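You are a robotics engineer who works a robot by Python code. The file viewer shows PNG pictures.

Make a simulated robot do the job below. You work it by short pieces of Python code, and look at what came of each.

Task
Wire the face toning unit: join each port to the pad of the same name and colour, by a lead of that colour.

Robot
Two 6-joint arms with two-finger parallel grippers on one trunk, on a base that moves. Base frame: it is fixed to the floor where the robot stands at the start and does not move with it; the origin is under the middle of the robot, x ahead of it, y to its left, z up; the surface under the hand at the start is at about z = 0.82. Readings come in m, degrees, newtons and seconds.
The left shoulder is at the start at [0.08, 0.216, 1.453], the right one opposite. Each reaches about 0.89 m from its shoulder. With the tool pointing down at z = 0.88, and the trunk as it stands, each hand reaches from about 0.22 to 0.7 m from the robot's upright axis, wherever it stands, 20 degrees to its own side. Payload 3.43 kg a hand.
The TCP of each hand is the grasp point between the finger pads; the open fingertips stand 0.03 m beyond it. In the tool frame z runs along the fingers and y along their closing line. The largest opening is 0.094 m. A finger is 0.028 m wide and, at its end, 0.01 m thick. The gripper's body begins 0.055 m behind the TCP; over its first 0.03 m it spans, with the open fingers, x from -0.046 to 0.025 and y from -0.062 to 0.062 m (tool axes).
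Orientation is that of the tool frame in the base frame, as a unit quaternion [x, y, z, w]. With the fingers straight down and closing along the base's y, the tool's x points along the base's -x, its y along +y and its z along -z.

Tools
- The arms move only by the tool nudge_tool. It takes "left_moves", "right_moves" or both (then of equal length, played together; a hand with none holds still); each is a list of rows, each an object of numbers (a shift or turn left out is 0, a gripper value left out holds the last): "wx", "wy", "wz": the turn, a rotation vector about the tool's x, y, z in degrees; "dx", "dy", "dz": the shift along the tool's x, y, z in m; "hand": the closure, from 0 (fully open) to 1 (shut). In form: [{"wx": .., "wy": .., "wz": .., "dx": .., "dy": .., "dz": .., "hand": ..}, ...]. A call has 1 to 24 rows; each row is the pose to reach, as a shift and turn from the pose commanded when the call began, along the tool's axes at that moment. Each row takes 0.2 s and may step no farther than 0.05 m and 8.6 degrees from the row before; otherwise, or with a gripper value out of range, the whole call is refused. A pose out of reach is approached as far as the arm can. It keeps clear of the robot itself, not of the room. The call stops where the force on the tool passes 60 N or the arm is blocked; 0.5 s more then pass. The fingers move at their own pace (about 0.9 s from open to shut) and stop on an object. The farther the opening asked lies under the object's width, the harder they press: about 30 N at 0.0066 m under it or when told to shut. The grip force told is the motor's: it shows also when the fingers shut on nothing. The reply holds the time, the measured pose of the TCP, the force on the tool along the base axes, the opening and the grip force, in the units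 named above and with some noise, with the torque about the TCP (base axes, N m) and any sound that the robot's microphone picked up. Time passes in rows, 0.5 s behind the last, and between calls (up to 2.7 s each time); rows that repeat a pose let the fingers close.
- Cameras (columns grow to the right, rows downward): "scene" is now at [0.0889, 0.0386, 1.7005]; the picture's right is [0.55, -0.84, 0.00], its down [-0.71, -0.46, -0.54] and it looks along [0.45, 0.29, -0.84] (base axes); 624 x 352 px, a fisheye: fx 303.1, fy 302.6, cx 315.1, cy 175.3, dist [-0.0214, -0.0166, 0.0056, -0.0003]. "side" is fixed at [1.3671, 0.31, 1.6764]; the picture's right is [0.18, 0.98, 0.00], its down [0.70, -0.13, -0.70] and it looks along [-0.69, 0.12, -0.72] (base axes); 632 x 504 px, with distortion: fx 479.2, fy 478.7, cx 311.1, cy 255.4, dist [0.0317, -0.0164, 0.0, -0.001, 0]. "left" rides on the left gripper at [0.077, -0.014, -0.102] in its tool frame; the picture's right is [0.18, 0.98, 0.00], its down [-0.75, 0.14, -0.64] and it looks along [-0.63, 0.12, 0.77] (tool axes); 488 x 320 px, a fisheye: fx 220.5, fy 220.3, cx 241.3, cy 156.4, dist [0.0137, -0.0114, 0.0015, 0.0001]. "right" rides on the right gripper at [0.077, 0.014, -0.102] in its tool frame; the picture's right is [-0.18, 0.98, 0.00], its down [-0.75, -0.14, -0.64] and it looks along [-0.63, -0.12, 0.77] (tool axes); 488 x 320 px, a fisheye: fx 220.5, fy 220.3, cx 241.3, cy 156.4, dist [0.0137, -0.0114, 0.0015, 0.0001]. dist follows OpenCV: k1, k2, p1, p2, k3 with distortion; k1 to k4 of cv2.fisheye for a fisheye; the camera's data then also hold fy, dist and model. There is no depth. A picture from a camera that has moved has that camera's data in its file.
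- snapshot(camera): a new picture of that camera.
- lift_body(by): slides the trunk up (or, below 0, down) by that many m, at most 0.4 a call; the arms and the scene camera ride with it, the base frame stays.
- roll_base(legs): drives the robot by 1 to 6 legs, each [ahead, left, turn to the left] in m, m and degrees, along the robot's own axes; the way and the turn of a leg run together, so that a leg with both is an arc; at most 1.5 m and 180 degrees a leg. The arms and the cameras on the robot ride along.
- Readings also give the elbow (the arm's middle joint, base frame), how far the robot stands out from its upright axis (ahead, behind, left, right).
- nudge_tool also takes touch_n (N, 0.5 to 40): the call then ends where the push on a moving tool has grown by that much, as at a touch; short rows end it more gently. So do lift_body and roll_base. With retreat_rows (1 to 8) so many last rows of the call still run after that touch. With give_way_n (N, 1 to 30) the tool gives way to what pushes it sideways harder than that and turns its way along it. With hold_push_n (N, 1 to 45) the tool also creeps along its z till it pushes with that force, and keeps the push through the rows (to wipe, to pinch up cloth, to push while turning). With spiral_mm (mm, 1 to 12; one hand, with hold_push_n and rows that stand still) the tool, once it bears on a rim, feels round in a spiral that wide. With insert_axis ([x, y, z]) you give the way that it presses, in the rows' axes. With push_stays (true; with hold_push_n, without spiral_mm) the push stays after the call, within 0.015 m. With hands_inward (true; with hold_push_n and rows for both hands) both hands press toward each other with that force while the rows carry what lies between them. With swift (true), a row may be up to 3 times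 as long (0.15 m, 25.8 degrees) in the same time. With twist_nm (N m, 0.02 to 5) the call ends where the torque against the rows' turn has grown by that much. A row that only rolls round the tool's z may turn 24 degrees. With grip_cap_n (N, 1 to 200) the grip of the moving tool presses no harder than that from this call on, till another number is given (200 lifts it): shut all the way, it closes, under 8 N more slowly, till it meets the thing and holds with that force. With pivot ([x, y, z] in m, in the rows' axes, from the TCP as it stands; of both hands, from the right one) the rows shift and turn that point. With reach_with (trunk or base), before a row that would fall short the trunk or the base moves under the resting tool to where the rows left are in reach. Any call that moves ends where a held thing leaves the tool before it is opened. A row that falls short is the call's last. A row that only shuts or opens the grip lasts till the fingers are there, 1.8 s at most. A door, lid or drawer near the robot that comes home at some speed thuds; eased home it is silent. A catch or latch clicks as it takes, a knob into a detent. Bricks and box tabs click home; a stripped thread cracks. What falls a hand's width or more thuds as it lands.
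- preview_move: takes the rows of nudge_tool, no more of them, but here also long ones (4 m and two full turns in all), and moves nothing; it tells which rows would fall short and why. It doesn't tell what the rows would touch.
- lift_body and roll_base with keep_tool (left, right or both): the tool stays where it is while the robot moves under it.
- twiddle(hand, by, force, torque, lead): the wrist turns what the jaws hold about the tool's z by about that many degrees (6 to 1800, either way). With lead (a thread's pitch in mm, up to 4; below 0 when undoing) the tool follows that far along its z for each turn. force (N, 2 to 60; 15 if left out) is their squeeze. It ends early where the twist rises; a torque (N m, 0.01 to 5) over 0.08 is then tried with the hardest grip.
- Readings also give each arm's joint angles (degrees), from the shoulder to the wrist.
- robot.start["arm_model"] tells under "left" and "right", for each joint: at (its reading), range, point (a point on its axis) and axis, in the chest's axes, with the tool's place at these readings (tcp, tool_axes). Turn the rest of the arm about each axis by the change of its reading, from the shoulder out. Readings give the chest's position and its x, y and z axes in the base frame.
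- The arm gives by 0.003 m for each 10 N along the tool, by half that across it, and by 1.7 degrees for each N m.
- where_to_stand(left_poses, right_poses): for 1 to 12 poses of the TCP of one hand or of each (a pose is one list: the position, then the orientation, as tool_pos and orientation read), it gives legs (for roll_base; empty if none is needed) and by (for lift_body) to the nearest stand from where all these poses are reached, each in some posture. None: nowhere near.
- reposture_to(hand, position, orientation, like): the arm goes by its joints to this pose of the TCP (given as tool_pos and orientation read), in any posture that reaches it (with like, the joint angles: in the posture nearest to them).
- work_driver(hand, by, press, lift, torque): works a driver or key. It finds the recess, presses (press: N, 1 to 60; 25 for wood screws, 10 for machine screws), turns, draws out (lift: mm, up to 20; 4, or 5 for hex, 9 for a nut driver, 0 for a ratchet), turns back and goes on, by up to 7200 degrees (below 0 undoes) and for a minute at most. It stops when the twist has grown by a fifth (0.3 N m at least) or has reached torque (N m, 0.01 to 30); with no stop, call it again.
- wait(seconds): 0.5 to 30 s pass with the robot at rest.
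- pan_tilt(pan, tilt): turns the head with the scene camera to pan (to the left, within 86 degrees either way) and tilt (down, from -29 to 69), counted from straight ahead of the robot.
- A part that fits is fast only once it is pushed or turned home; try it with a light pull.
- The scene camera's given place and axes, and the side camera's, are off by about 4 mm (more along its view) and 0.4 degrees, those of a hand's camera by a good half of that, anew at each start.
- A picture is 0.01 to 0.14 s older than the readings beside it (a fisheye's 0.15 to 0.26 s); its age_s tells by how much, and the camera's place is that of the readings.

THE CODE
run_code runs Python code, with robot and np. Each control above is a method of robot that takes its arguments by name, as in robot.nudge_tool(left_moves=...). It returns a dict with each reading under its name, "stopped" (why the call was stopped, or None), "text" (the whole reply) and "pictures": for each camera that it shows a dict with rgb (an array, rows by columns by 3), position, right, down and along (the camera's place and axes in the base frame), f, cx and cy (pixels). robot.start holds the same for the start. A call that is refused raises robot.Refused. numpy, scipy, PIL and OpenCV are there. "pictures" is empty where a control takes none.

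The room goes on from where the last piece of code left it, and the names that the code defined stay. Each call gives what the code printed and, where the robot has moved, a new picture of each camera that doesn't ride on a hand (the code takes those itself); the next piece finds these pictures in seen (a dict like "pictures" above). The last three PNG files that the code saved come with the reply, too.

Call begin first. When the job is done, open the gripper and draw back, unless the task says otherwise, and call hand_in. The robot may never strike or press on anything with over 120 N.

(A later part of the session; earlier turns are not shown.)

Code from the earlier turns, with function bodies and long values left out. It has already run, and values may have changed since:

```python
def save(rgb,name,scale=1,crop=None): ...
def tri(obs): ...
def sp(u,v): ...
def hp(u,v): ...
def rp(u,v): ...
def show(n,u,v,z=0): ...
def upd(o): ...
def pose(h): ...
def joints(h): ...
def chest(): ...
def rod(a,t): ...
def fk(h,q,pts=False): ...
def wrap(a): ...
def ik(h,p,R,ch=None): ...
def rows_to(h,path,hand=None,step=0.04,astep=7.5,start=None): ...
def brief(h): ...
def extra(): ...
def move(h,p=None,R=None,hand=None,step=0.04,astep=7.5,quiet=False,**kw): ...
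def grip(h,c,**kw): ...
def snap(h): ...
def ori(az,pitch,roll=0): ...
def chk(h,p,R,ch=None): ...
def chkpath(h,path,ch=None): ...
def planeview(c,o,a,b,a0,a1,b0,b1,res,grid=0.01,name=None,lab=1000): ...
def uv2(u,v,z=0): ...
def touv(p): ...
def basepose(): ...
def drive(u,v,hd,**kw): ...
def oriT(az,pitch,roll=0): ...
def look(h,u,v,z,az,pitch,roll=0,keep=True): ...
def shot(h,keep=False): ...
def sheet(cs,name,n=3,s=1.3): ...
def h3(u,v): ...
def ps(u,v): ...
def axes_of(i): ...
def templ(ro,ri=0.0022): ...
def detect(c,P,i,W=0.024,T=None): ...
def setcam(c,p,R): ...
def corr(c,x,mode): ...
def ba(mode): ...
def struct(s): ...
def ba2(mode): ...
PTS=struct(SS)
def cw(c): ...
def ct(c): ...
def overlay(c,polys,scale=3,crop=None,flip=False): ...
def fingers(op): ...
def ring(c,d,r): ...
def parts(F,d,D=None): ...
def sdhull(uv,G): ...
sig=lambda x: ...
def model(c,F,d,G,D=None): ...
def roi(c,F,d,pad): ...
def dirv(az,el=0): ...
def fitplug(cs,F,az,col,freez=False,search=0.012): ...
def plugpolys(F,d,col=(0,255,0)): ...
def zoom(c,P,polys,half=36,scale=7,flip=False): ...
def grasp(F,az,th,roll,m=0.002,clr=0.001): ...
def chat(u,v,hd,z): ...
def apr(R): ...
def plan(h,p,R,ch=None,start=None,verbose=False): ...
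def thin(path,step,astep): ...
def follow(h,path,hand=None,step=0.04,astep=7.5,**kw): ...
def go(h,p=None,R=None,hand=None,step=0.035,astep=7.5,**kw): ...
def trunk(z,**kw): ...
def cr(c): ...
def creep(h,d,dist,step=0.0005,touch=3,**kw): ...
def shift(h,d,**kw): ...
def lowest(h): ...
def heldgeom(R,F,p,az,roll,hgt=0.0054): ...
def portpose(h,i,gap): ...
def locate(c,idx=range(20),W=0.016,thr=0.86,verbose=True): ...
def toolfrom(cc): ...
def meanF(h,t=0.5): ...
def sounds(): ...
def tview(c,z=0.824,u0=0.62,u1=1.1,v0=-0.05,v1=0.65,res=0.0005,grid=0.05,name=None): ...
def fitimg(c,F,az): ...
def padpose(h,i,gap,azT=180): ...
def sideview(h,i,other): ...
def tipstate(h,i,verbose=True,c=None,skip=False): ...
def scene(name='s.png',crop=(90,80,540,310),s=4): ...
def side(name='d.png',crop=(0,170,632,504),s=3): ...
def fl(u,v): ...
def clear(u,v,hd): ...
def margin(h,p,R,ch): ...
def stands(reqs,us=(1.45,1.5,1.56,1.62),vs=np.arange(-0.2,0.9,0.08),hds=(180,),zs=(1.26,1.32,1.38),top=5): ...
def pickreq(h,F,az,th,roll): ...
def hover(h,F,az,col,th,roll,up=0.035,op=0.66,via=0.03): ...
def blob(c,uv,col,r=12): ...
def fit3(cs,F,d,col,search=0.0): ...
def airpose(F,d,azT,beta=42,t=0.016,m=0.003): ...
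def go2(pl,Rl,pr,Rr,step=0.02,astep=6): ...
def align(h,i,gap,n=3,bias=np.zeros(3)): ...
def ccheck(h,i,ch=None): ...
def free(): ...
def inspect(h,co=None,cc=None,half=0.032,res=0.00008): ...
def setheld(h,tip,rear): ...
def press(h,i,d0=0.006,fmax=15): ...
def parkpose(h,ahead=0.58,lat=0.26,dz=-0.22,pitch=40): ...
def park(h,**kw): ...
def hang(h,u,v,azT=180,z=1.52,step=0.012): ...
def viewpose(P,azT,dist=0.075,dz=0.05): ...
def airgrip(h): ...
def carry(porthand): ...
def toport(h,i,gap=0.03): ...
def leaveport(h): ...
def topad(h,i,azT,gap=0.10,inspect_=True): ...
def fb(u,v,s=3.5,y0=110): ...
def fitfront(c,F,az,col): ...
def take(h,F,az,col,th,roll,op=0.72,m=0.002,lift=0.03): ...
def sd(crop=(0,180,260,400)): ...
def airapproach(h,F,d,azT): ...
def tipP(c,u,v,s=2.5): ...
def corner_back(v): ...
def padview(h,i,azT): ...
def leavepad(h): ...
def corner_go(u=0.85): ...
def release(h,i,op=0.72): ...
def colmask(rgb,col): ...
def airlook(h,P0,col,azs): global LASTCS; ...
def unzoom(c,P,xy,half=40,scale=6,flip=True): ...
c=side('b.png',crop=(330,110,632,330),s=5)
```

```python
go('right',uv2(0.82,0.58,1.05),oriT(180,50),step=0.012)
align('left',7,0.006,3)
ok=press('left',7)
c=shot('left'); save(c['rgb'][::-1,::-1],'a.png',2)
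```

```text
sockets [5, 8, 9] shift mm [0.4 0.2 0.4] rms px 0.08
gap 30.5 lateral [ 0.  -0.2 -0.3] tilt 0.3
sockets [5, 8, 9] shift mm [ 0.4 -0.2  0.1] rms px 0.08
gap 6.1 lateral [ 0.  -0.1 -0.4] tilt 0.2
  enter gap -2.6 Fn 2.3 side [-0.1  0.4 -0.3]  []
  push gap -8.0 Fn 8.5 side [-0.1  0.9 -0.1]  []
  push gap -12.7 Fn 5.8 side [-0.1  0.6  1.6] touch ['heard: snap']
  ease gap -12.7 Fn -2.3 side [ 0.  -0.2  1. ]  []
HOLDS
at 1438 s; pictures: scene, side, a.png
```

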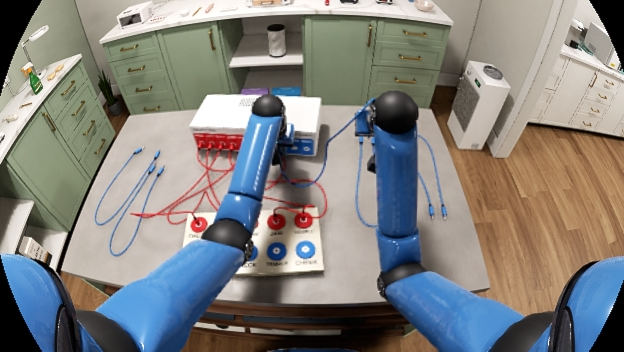

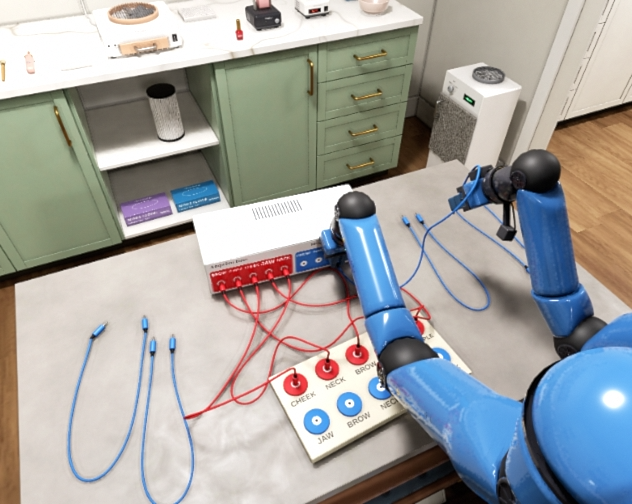

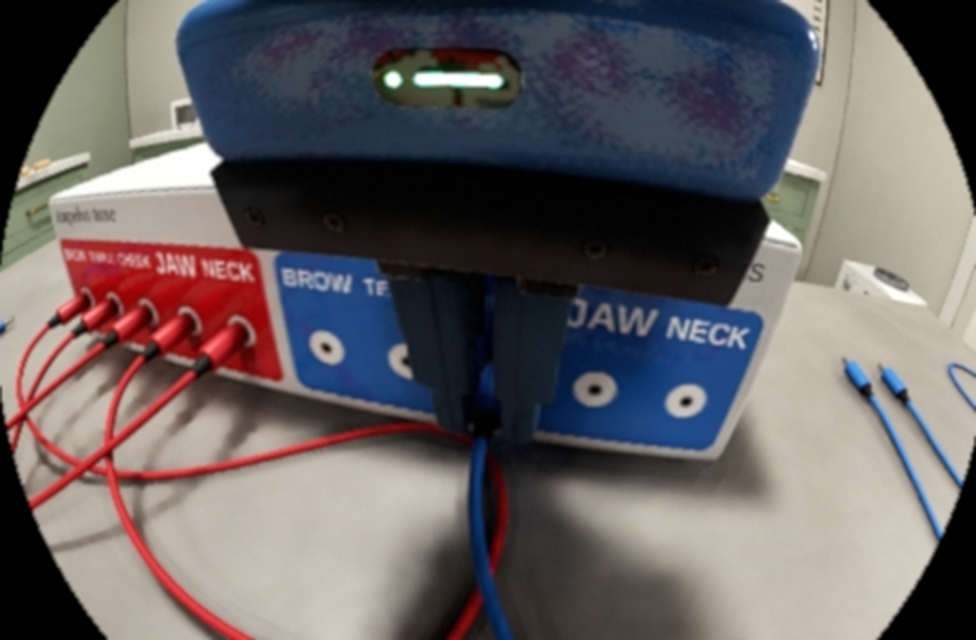

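```python
save(release('left',7,0.76),'a.png')
leaveport('left')
park('left',ahead=0.64,lat=0.26,dz=-0.14,pitch=35)
print(np.round(touv(PTS[19]),3)); ccheck('right',19,chat(1.55,0.33,180,1.35))
go('right',uv2(0.80,0.58,1.02),oriT(180,50),step=0.012)
trunk(1.35); drive(1.55,0.33,180)
print(touv(pose('right')[0]),meanF('right'))
c=scene('b.png',s=5,crop=(200,80,490,280))
```

```text
released 7 []
[1.02  0.43  0.848]
at depth (np.float64(37.1), array([-22.,  -6.,   0., 110., -16., -64.,  24.])) hover (np.float64(26.8), array([-22.,  -4.,   0., 120., -15., -76.,  20.]))
  >> stops so far: 1
base [   1.551    0.328 -179.932] odo [1.425, 0.6842, -166.5] chest [1.4302, 0.6839, 1.347] stop None
[0.9122 0.4573 1.1194] [ 0.19  0.28 -0.17]
at 1451 s; pictures: scene, side, a.png, b.png
```

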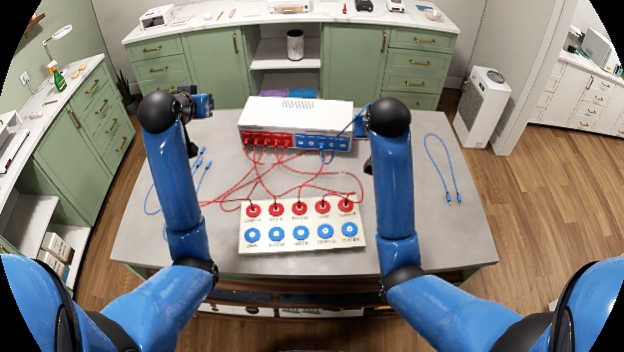

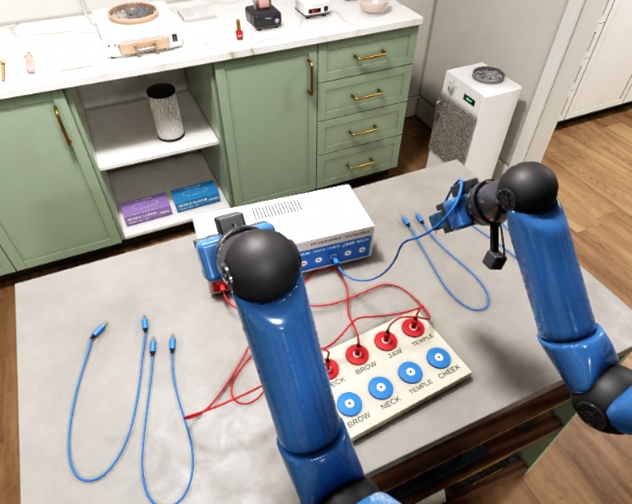

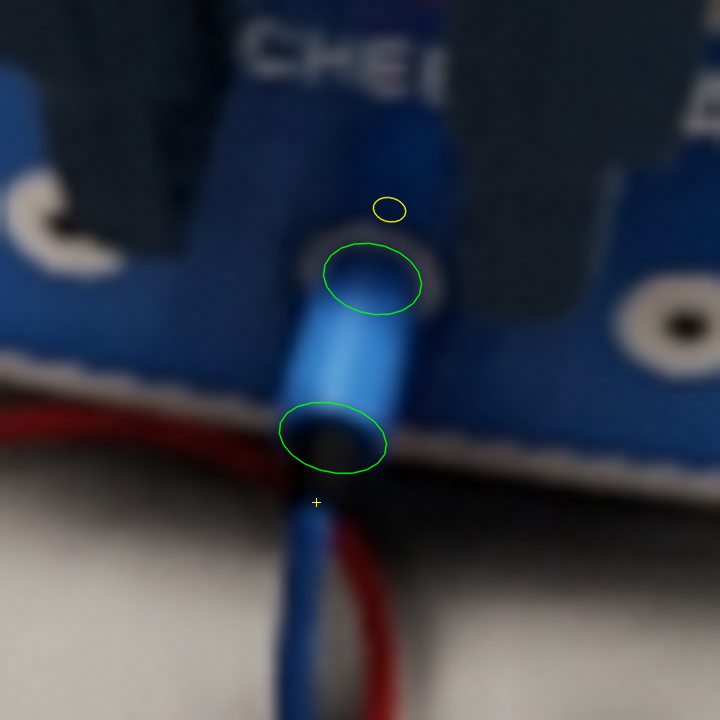

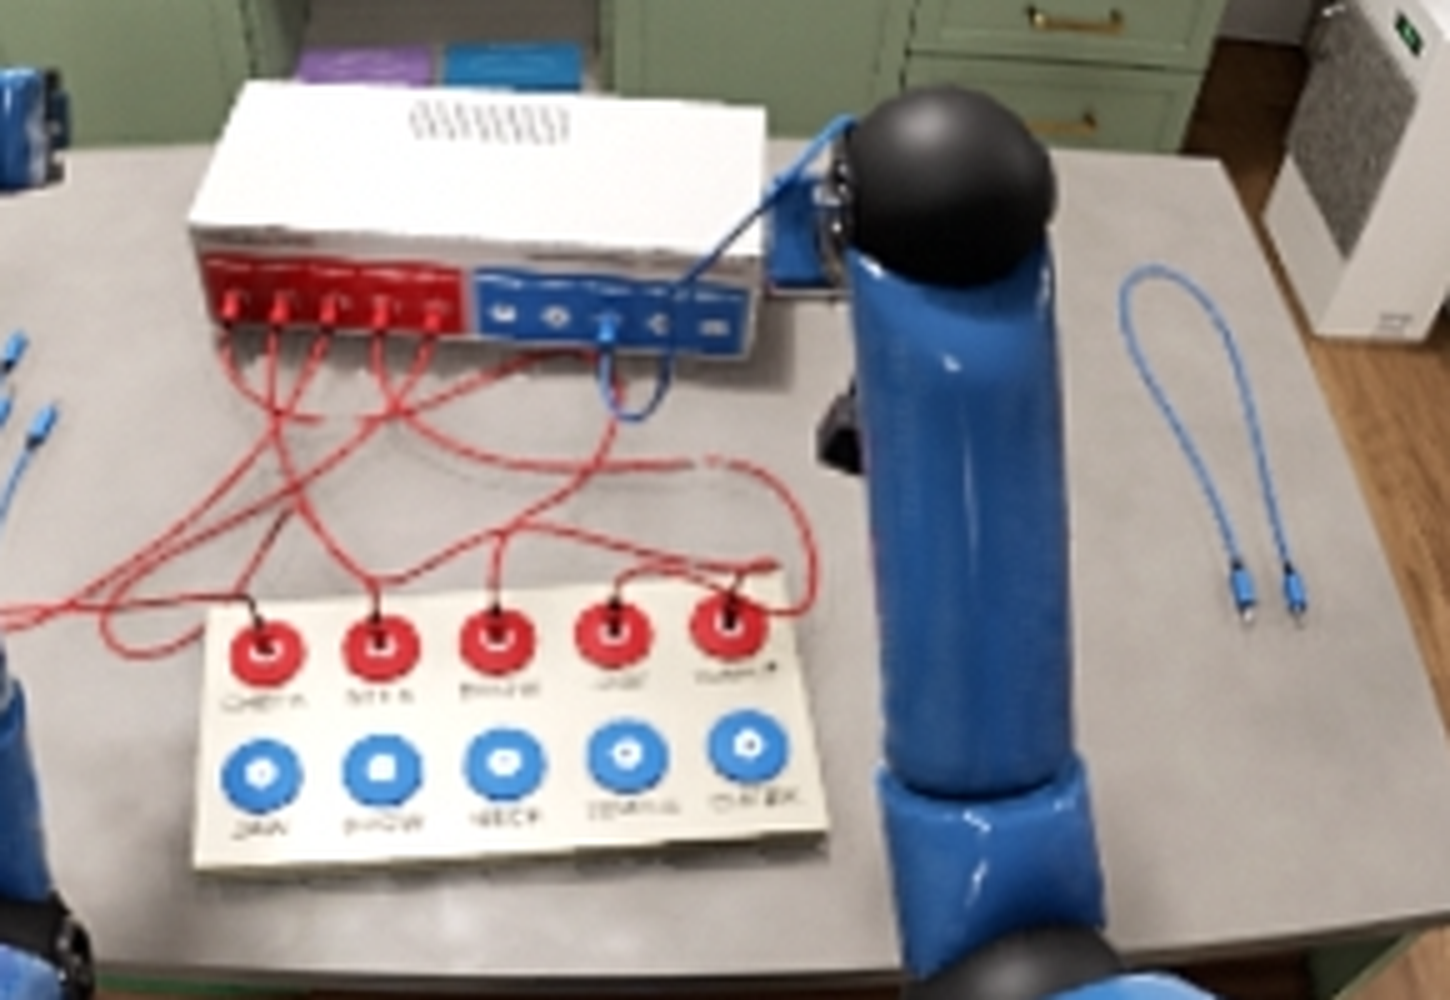

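```python
go('right',uv2(0.95,0.50,1.03),oriT(215,58),step=0.012)
c=scene('a.png',s=5,crop=(200,80,490,280)); c=side('b.png',crop=(300,150,600,400),s=5); print(meanF('right'))
```

```text
[-0.2   0.14 -0.33]
at 1453 s; pictures: scene, side, a.png, b.png
```

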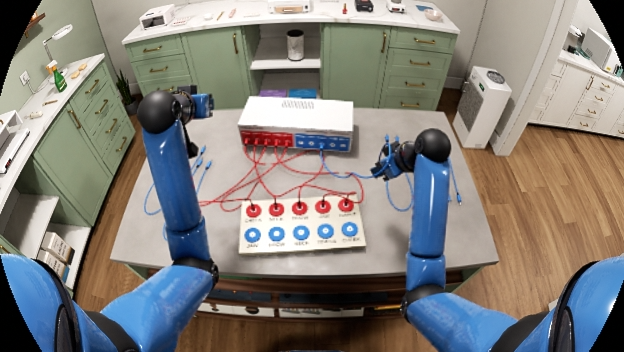

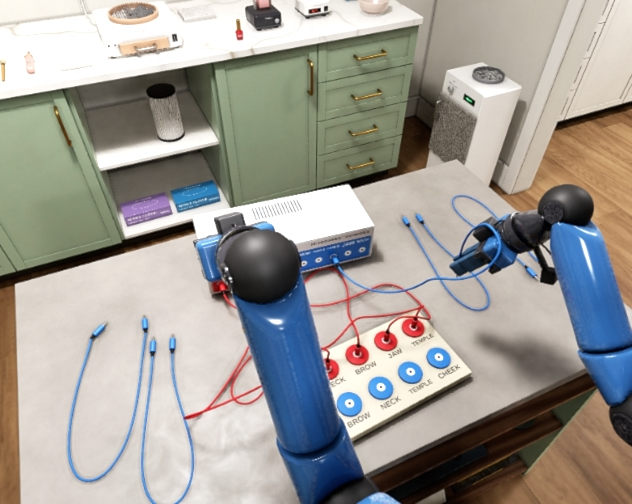

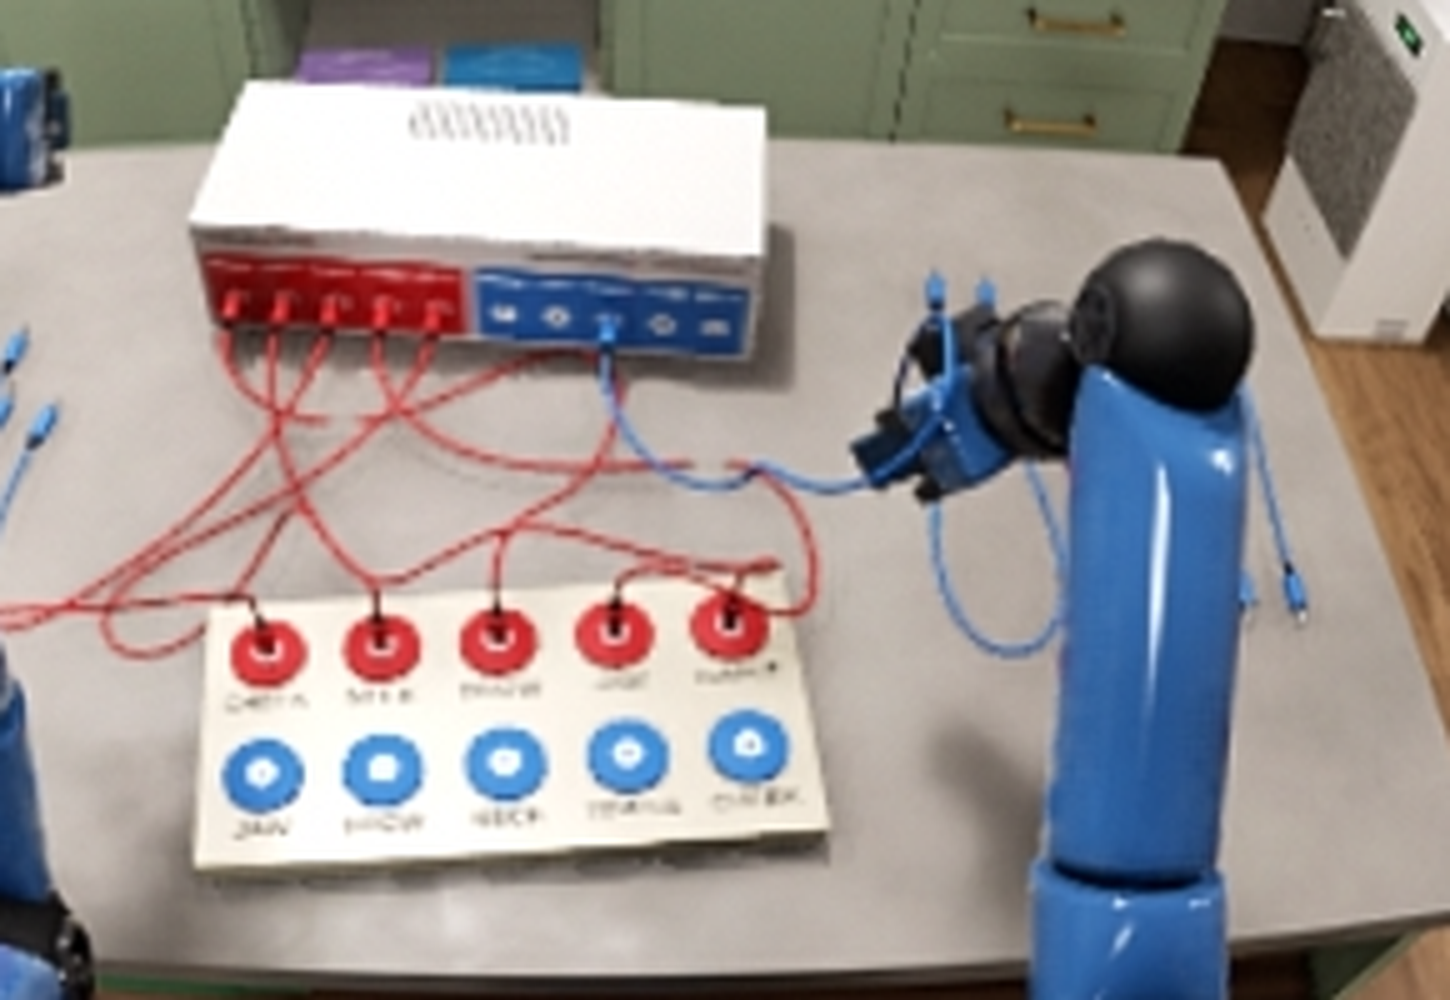

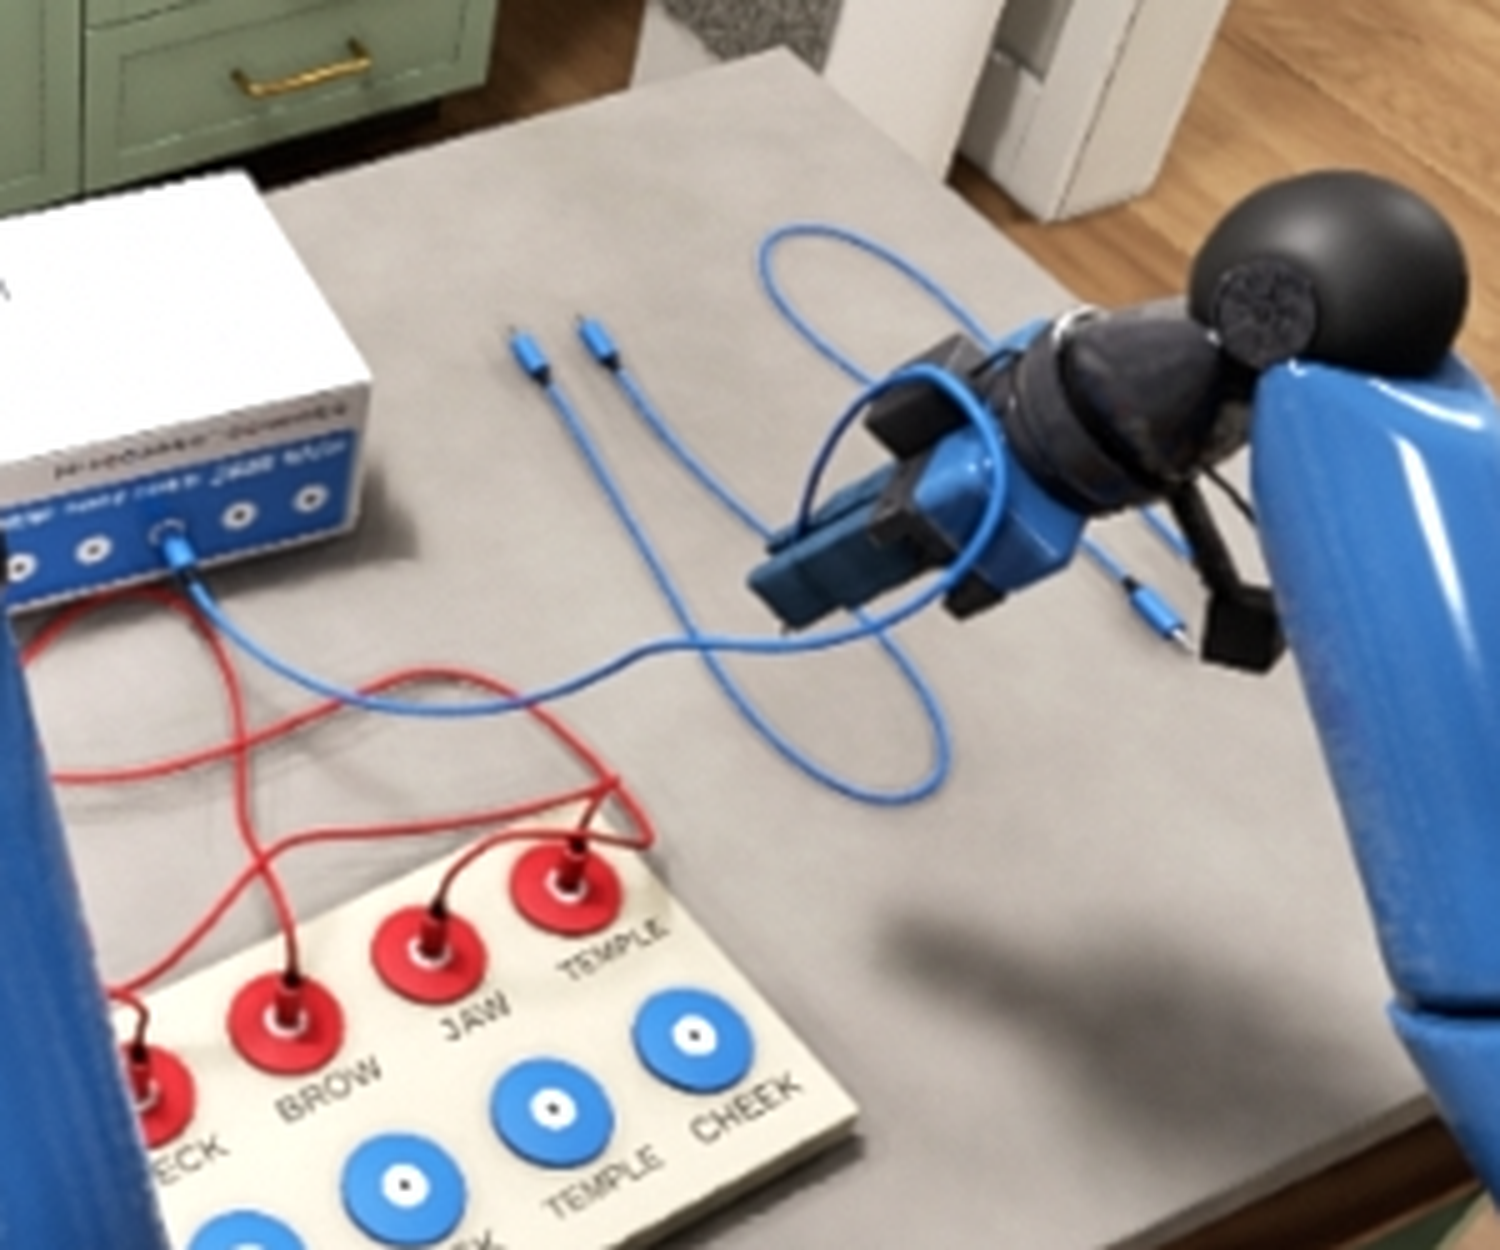

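```python
p,R=padpose('right',19,0.11,172)
go('right',p+uv2(-0.02,0.04,0.02),R,step=0.012); go('right',p,R,step=0.012)
c=side('c.png',crop=(300,150,600,400),s=4)
padview('right',19,172)
```

```text
(np.float64(22.0), array([-14.,  22.,   0.,  99.,  36., -93., -47.]))
no sockets seen
no sockets seen
gap 110.8 lateral [-1.4  0.5  0. ] tilt 0.2
right view dist 0.196 off-normal 22
at 1461 s; pictures: scene, side, c.png, a.png, b.png
```

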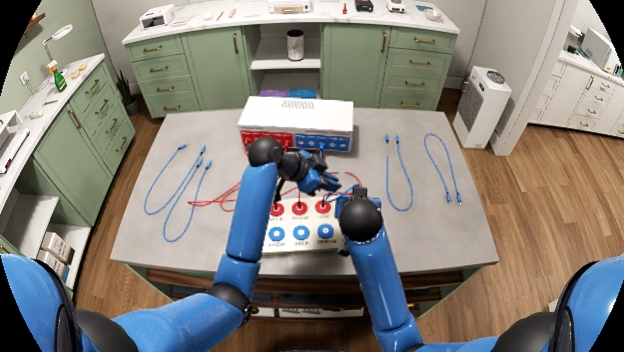

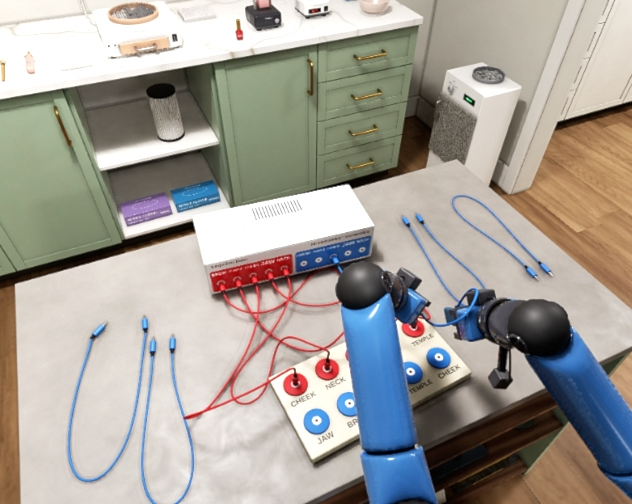

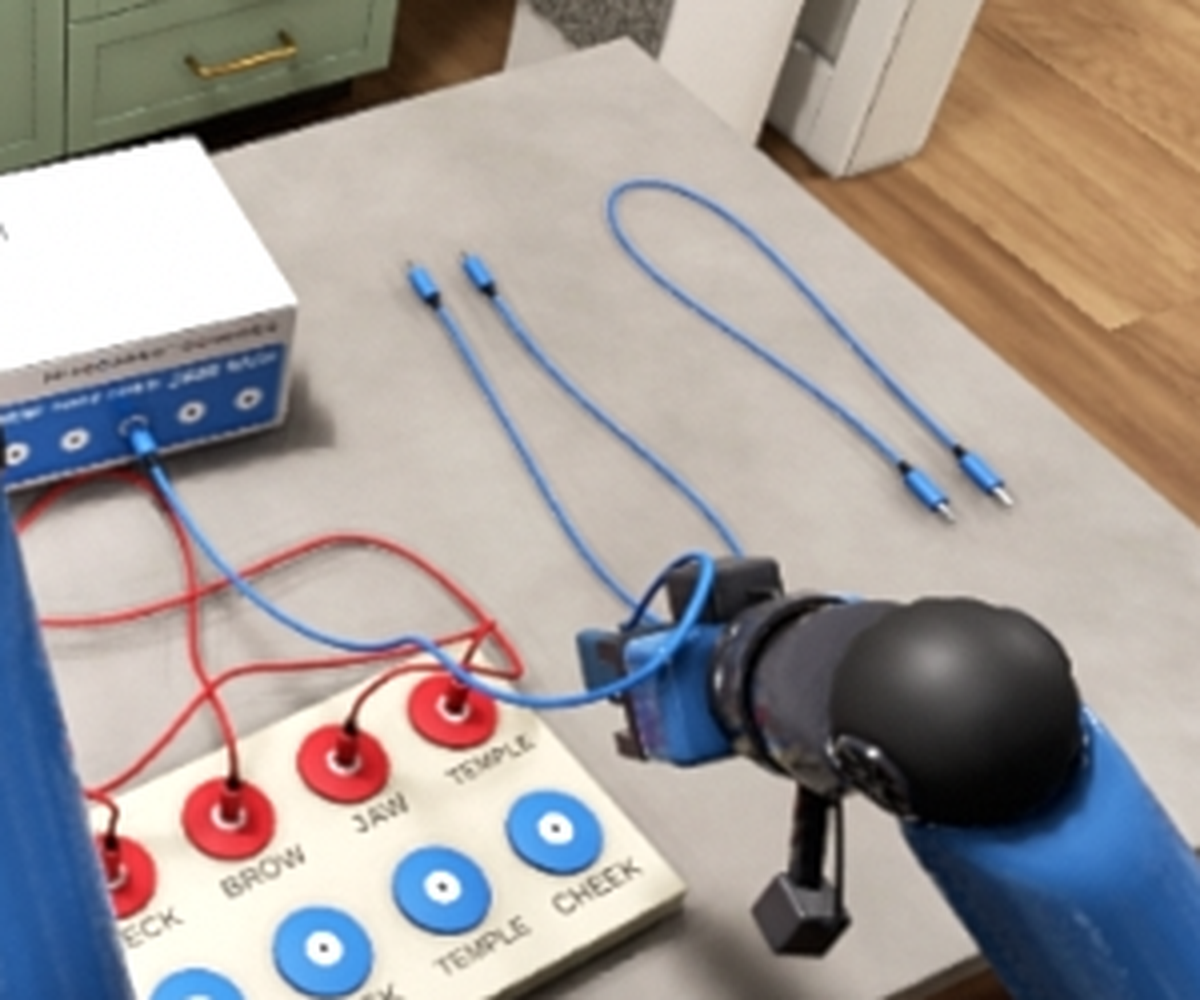

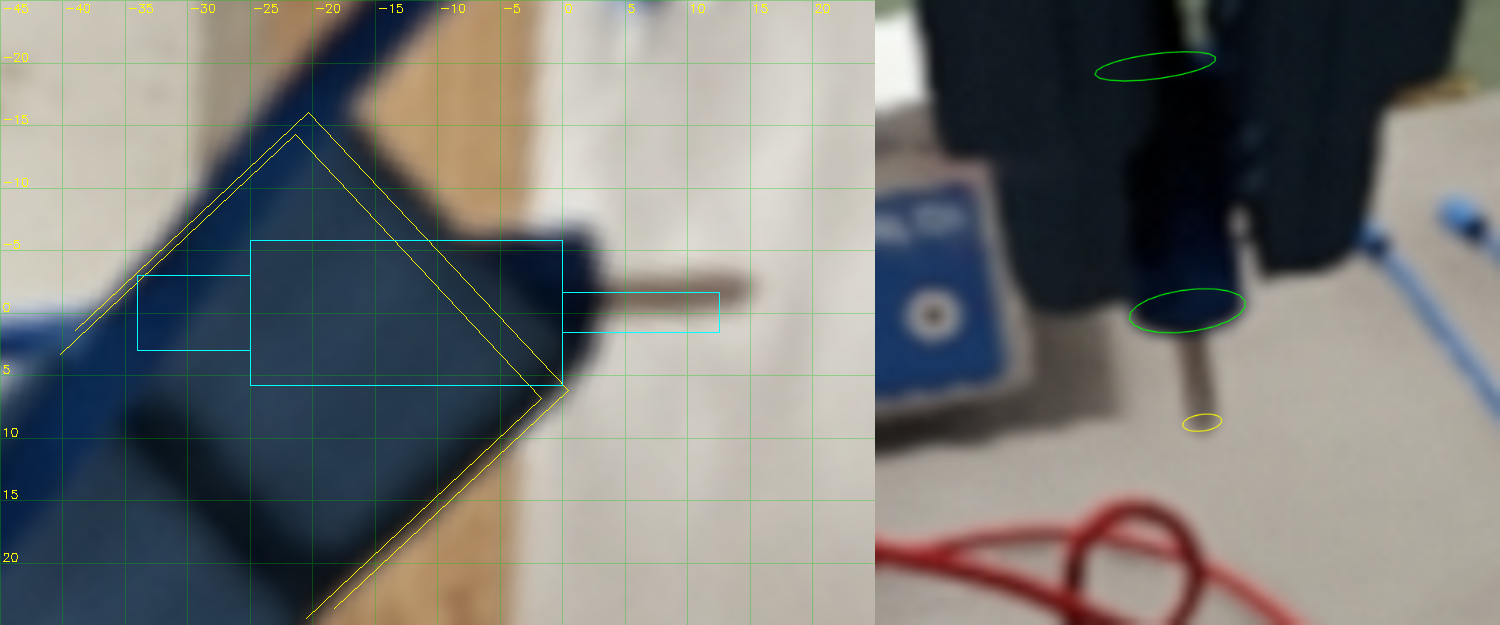

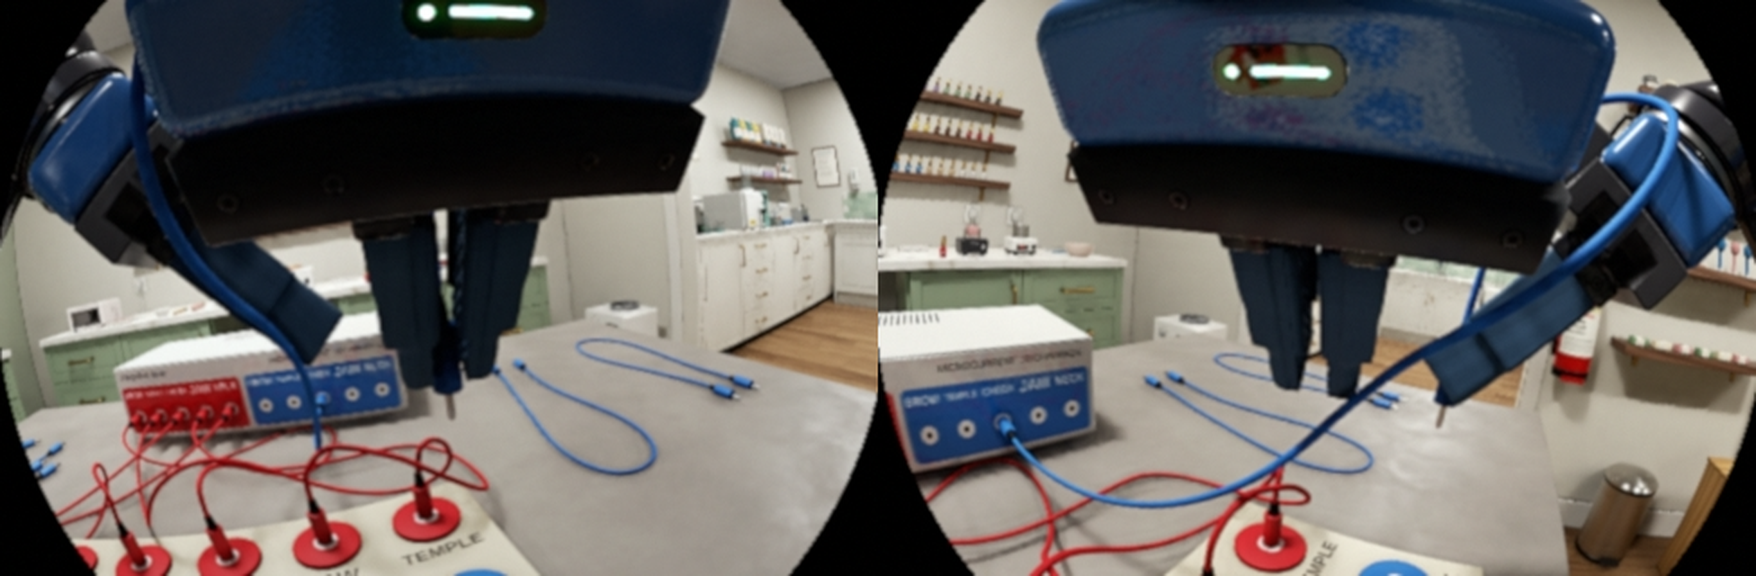

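```python
setheld('right',(13.0,-1.6),(-35,0.2))
def padlower(h,i,azT):
    o='left' if h=='right' else 'right'; s=1 if h=='left' else -1
    go(o,pose(o)[0]+uv2(0,0.03*s,0.02))
    p,R=padpose(h,i,0.05,azT); go(h,p,R,step=0.012)
    p,R=padpose(h,i,0.012,azT); go(h,p,R,step=0.008)
    align(h,i,0.005,3)
    t=touv(PTS[i]); a=azT+s*72; fw=np.array([np.cos(np.radians(a)),np.sin(np.radians(a))]); sd_=np.array([np.cos(np.radians(azT)),np.sin(np.radians(azT))])
    q=t[:2]-fw*0.085+sd_*0.045
    go(o,uv2(q[0],q[1],0.995),oriT(a-s*4,62),step=0.015)
    im,cc,co=sideview(h,i,o); save(im,'a.png'); save(np.hstack([cc['rgb'][::-1,::-1],co['rgb'][::-1,::-1]]),'b.png',1.8)
padlower('right',19,172)
```

```text
(array([0.0102, 0.    , 0.039 ]), array([0.6541, 0.    , 0.7564])) turn -2.1
sockets [17, 18, 19] shift mm [-1.1  0.3 -0.4] rms px 0.07
gap 10.4 lateral [ 0.3 -0.7  0. ] tilt 0.2
sockets [17, 18, 19] shift mm [-0.9 -0.1 -0.4] rms px 0.09
gap 5.1 lateral [-0.1 -0.9  0. ] tilt 0.1
sockets [17, 18, 19] shift mm [ 0.7  0.7 -1.4] rms px 0.05
gap 4.6 lateral [-0.5  0.7  0. ] tilt 0.1
sockets [17, 18, 19] shift mm [-0.3  0.7 -0.1] rms px 0.05
gap 5.3 lateral [ 0.5 -0.2  0. ] tilt 0.2
sockets [19] shift mm [1.2 0.4 0. ] rms px 0.02
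at 1471 s; pictures: scene, side, a.png, b.png
```

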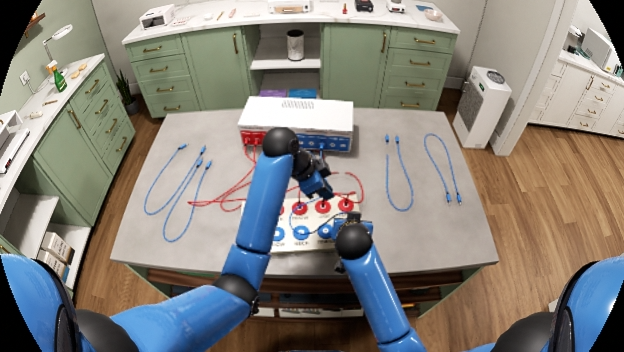

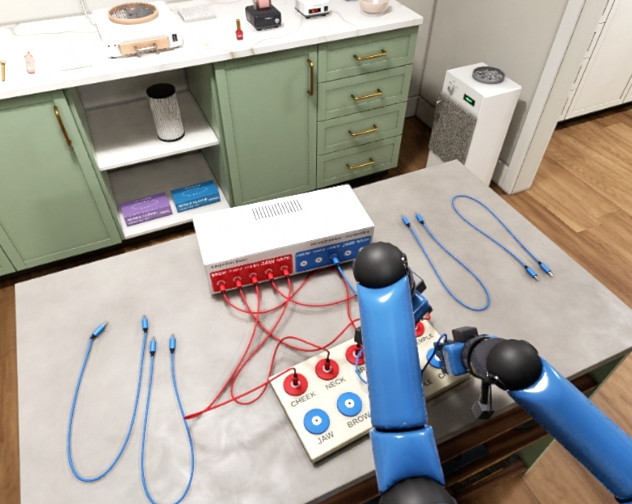

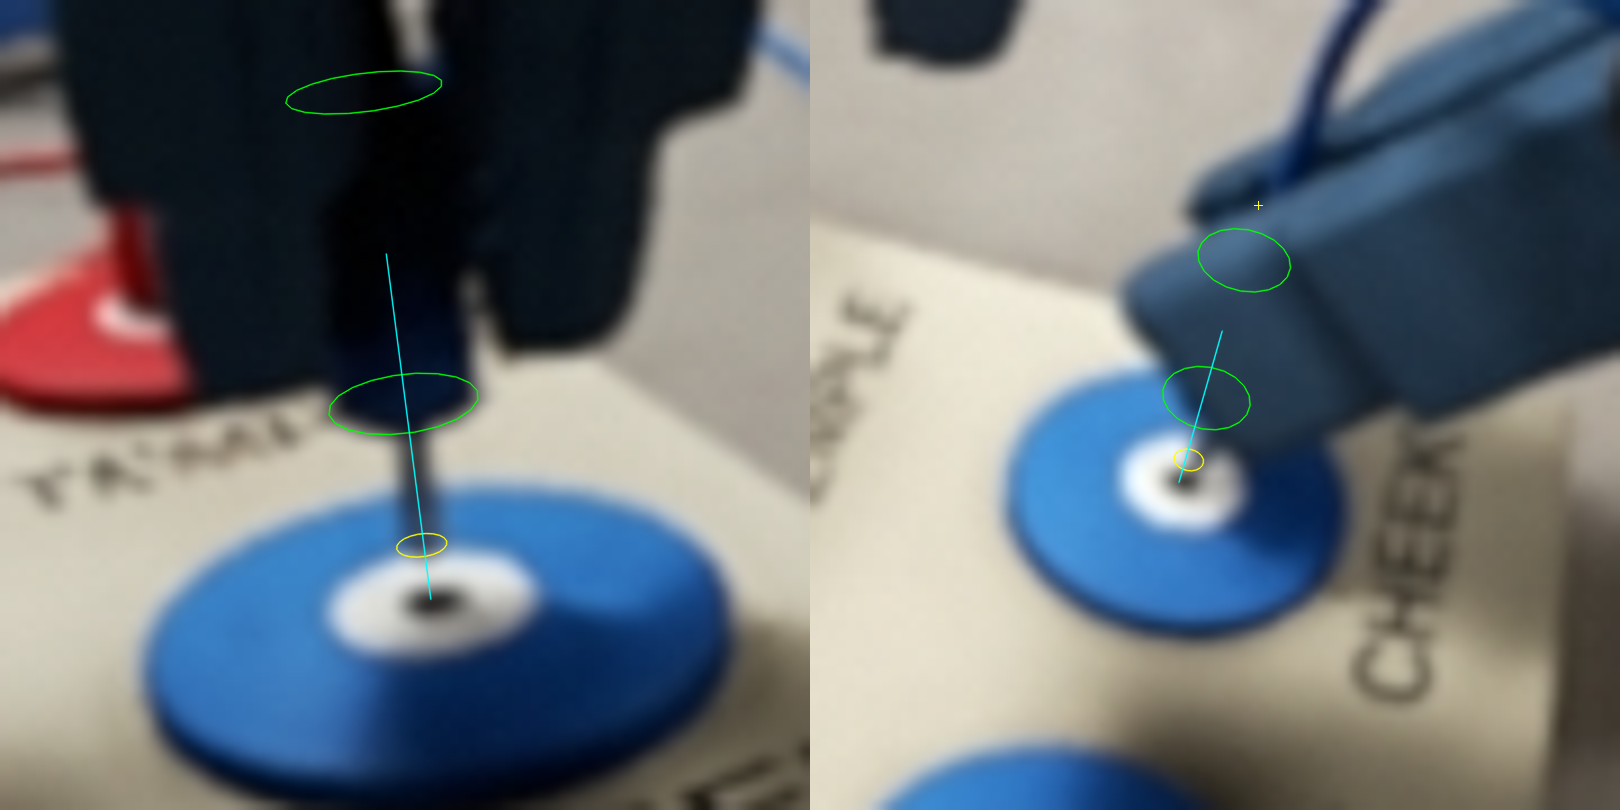

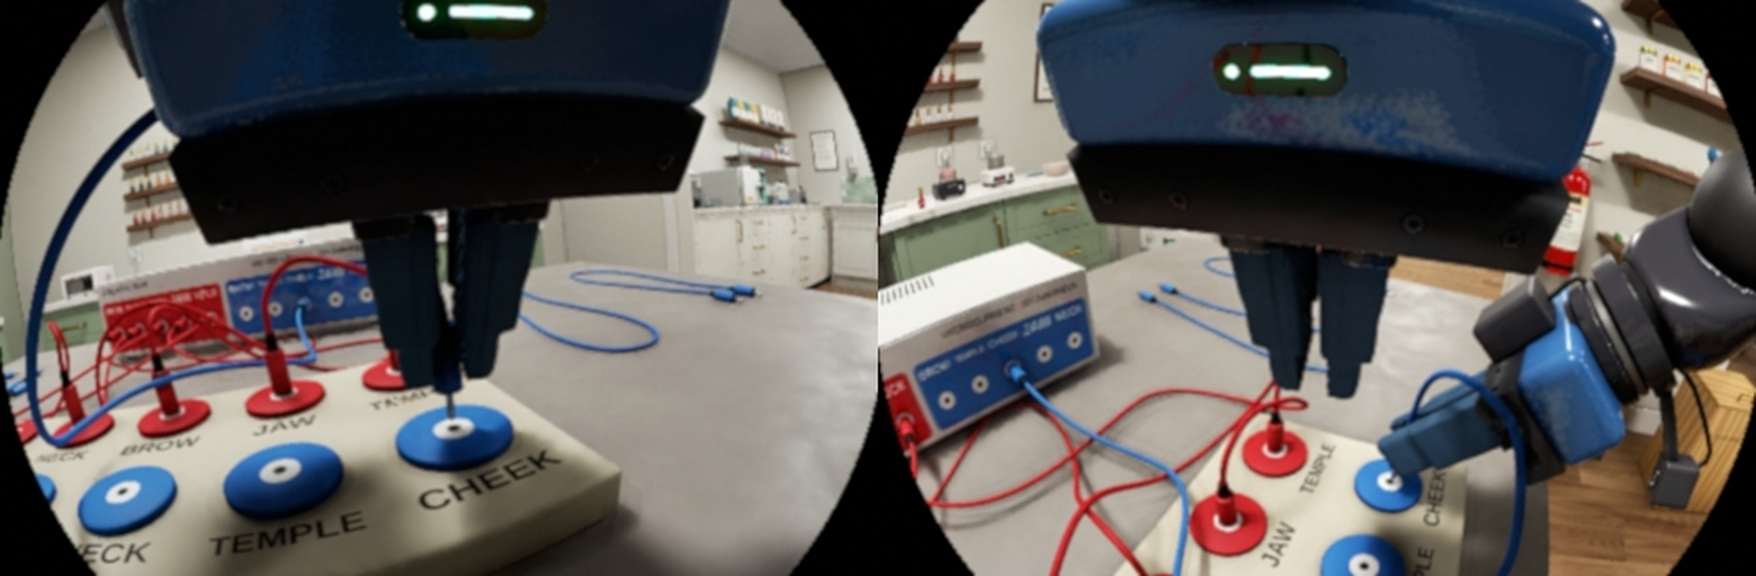

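```python
go('left',pose('left')[0]+uv2(0,-0.05,0.08)); park('left',ahead=0.62,lat=0.30,dz=-0.16,pitch=35)
p,R=padpose('right',19,0.16,172); go('right',p,R,step=0.012)
for v in (0.10,0.18,0.26,0.33):
    for a in (110,125,140): print(v,a,chk('right',*padpose('right',19,-0.015,a),chat(1.53,v,180,1.35)),chk('right',*padpose('right',19,0.16,a),chat(1.53,v,180,1.35))[0])
```

```text
Traceback (most recent call last):
  File "code136", line 1, in <module>
    go('left',pose('left')[0]+uv2(0,-0.05,0.08)); park('left',ahead=0.62,lat=0.30,dz=-0.16,pitch=35)
    ~~^^^^^^^^^^^^^^^^^^^^^^^^^^^^^^^^^^^^^^^^^^
  File "code27", line 52, in go
    if b is None or b[1]<0.5: raise RuntimeError('no path %s'%(None if b is None else (b[1],b[2]),))
                              ^^^^^^^^^^^^^^^^^^^^^^^^^^^^^^^^^^^^^^^^^^^^^^^^^^^^^^^^^^^^^^^^^^^^^^
RuntimeError: no path (np.float64(-4.101132701611988), array([ -11.8317,   31.0157,    0.    ,  104.4259,   28.4867, -119.1011,  -46.6815]))
at 1471 s; pictures: none, as the robot has not moved
```

```python
def viewoff(o):
    s=1 if o=='right' else -1; p,R=pose(o); a=apr(R)
    go(o,p+uv2(0,0.05*s,0.07),ori(a[0],42)); park(o,ahead=0.62,lat=0.30,dz=-0.16,pitch=35)
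viewoff('left')
p,R=padpose('right',19,0.16,172); go('right',p,R,step=0.012)
for v in (0.10,0.18,0.26,0.33):
    for a in (110,125,140): print(v,a,chk('right',*padpose('right',19,-0.015,a),chat(1.53,v,180,1.35)),chk('right',*padpose('right',19,0.16,a),chat(1.53,v,180,1.35))[0])
```

```text
0.1 110 (np.float64(23.8), array([ -4.,   4.,   0., 101., -39., -91.,  69.])) 0.4
0.1 125 (np.float64(33.2), array([ -2.,  -2.,   0., 107., -34., -82.,  54.])) 6.3
0.1 140 (np.float64(35.2), array([  3.,  -6.,   0., 112., -24., -73.,  37.])) 11.5
0.18 110 (np.float64(16.8), array([-16.,   6.,   0.,  98., -41., -98.,  78.])) -4.9
0.18 125 (np.float64(26.0), array([-15.,   0.,   0., 105., -38., -89.,  65.])) 1.4
0.18 140 (np.float64(35.8), array([-11.,  -5.,   0., 111., -31., -79.,  50.])) 7.3
0.26 110 (np.float64(11.0), array([ -26.,   11.,    0.,   92.,  -42., -104.,   86.])) -9.4
0.26 125 (np.float64(19.5), array([-26.,   5.,   0., 100., -41., -96.,  74.])) -3.0
0.26 140 (np.float64(28.9), array([-25.,  -1.,   0., 107., -36., -86.,  61.])) 3.2
0.33 110 (np.float64(7.5), array([ -34.,   17.,    0.,   84.,  -42., -107.,   94.])) -12.2
0.33 125 (np.float64(15.1), array([ -35.,   10.,    0.,   93.,  -42., -100.,   81.])) -5.9
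0.33 140 (np.float64(23.8), array([-34.,   4.,   0., 101., -39., -91.,  69.])) 0.4
at 1479 s; pictures: scene, side
```

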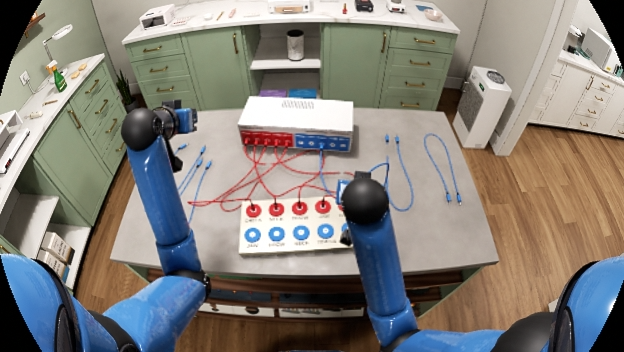

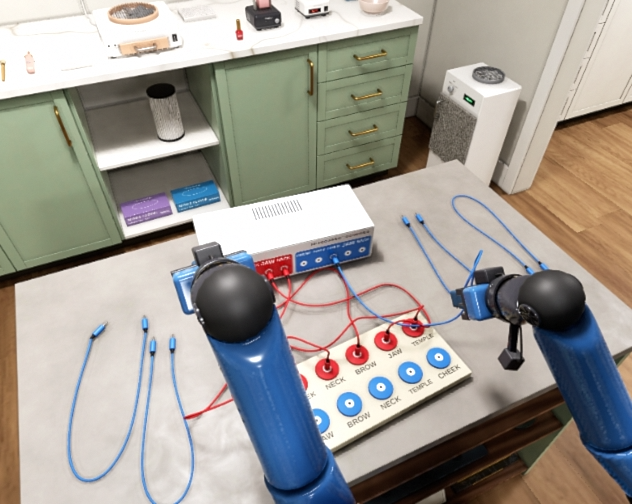

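```python
c=side('a.png',crop=(300,180,600,420),s=4)
p,R=padpose('right',19,0.08,165); go('right',p+uv2(0,0.04,0),R,step=0.008)
p,R=padpose('right',19,0.03,165); go('right',p+uv2(0,0.02,0),R,step=0.008)
p,R=padpose('right',19,0.014,165); go('right',p,R,step=0.008)
c=side('b.png',crop=(300,180,600,420),s=4)
save(shot('right')['rgb'][::-1,::-1],'c.png',2.5)
```

```text
at 1487 s; pictures: scene, side, a.png, b.png, c.png
```

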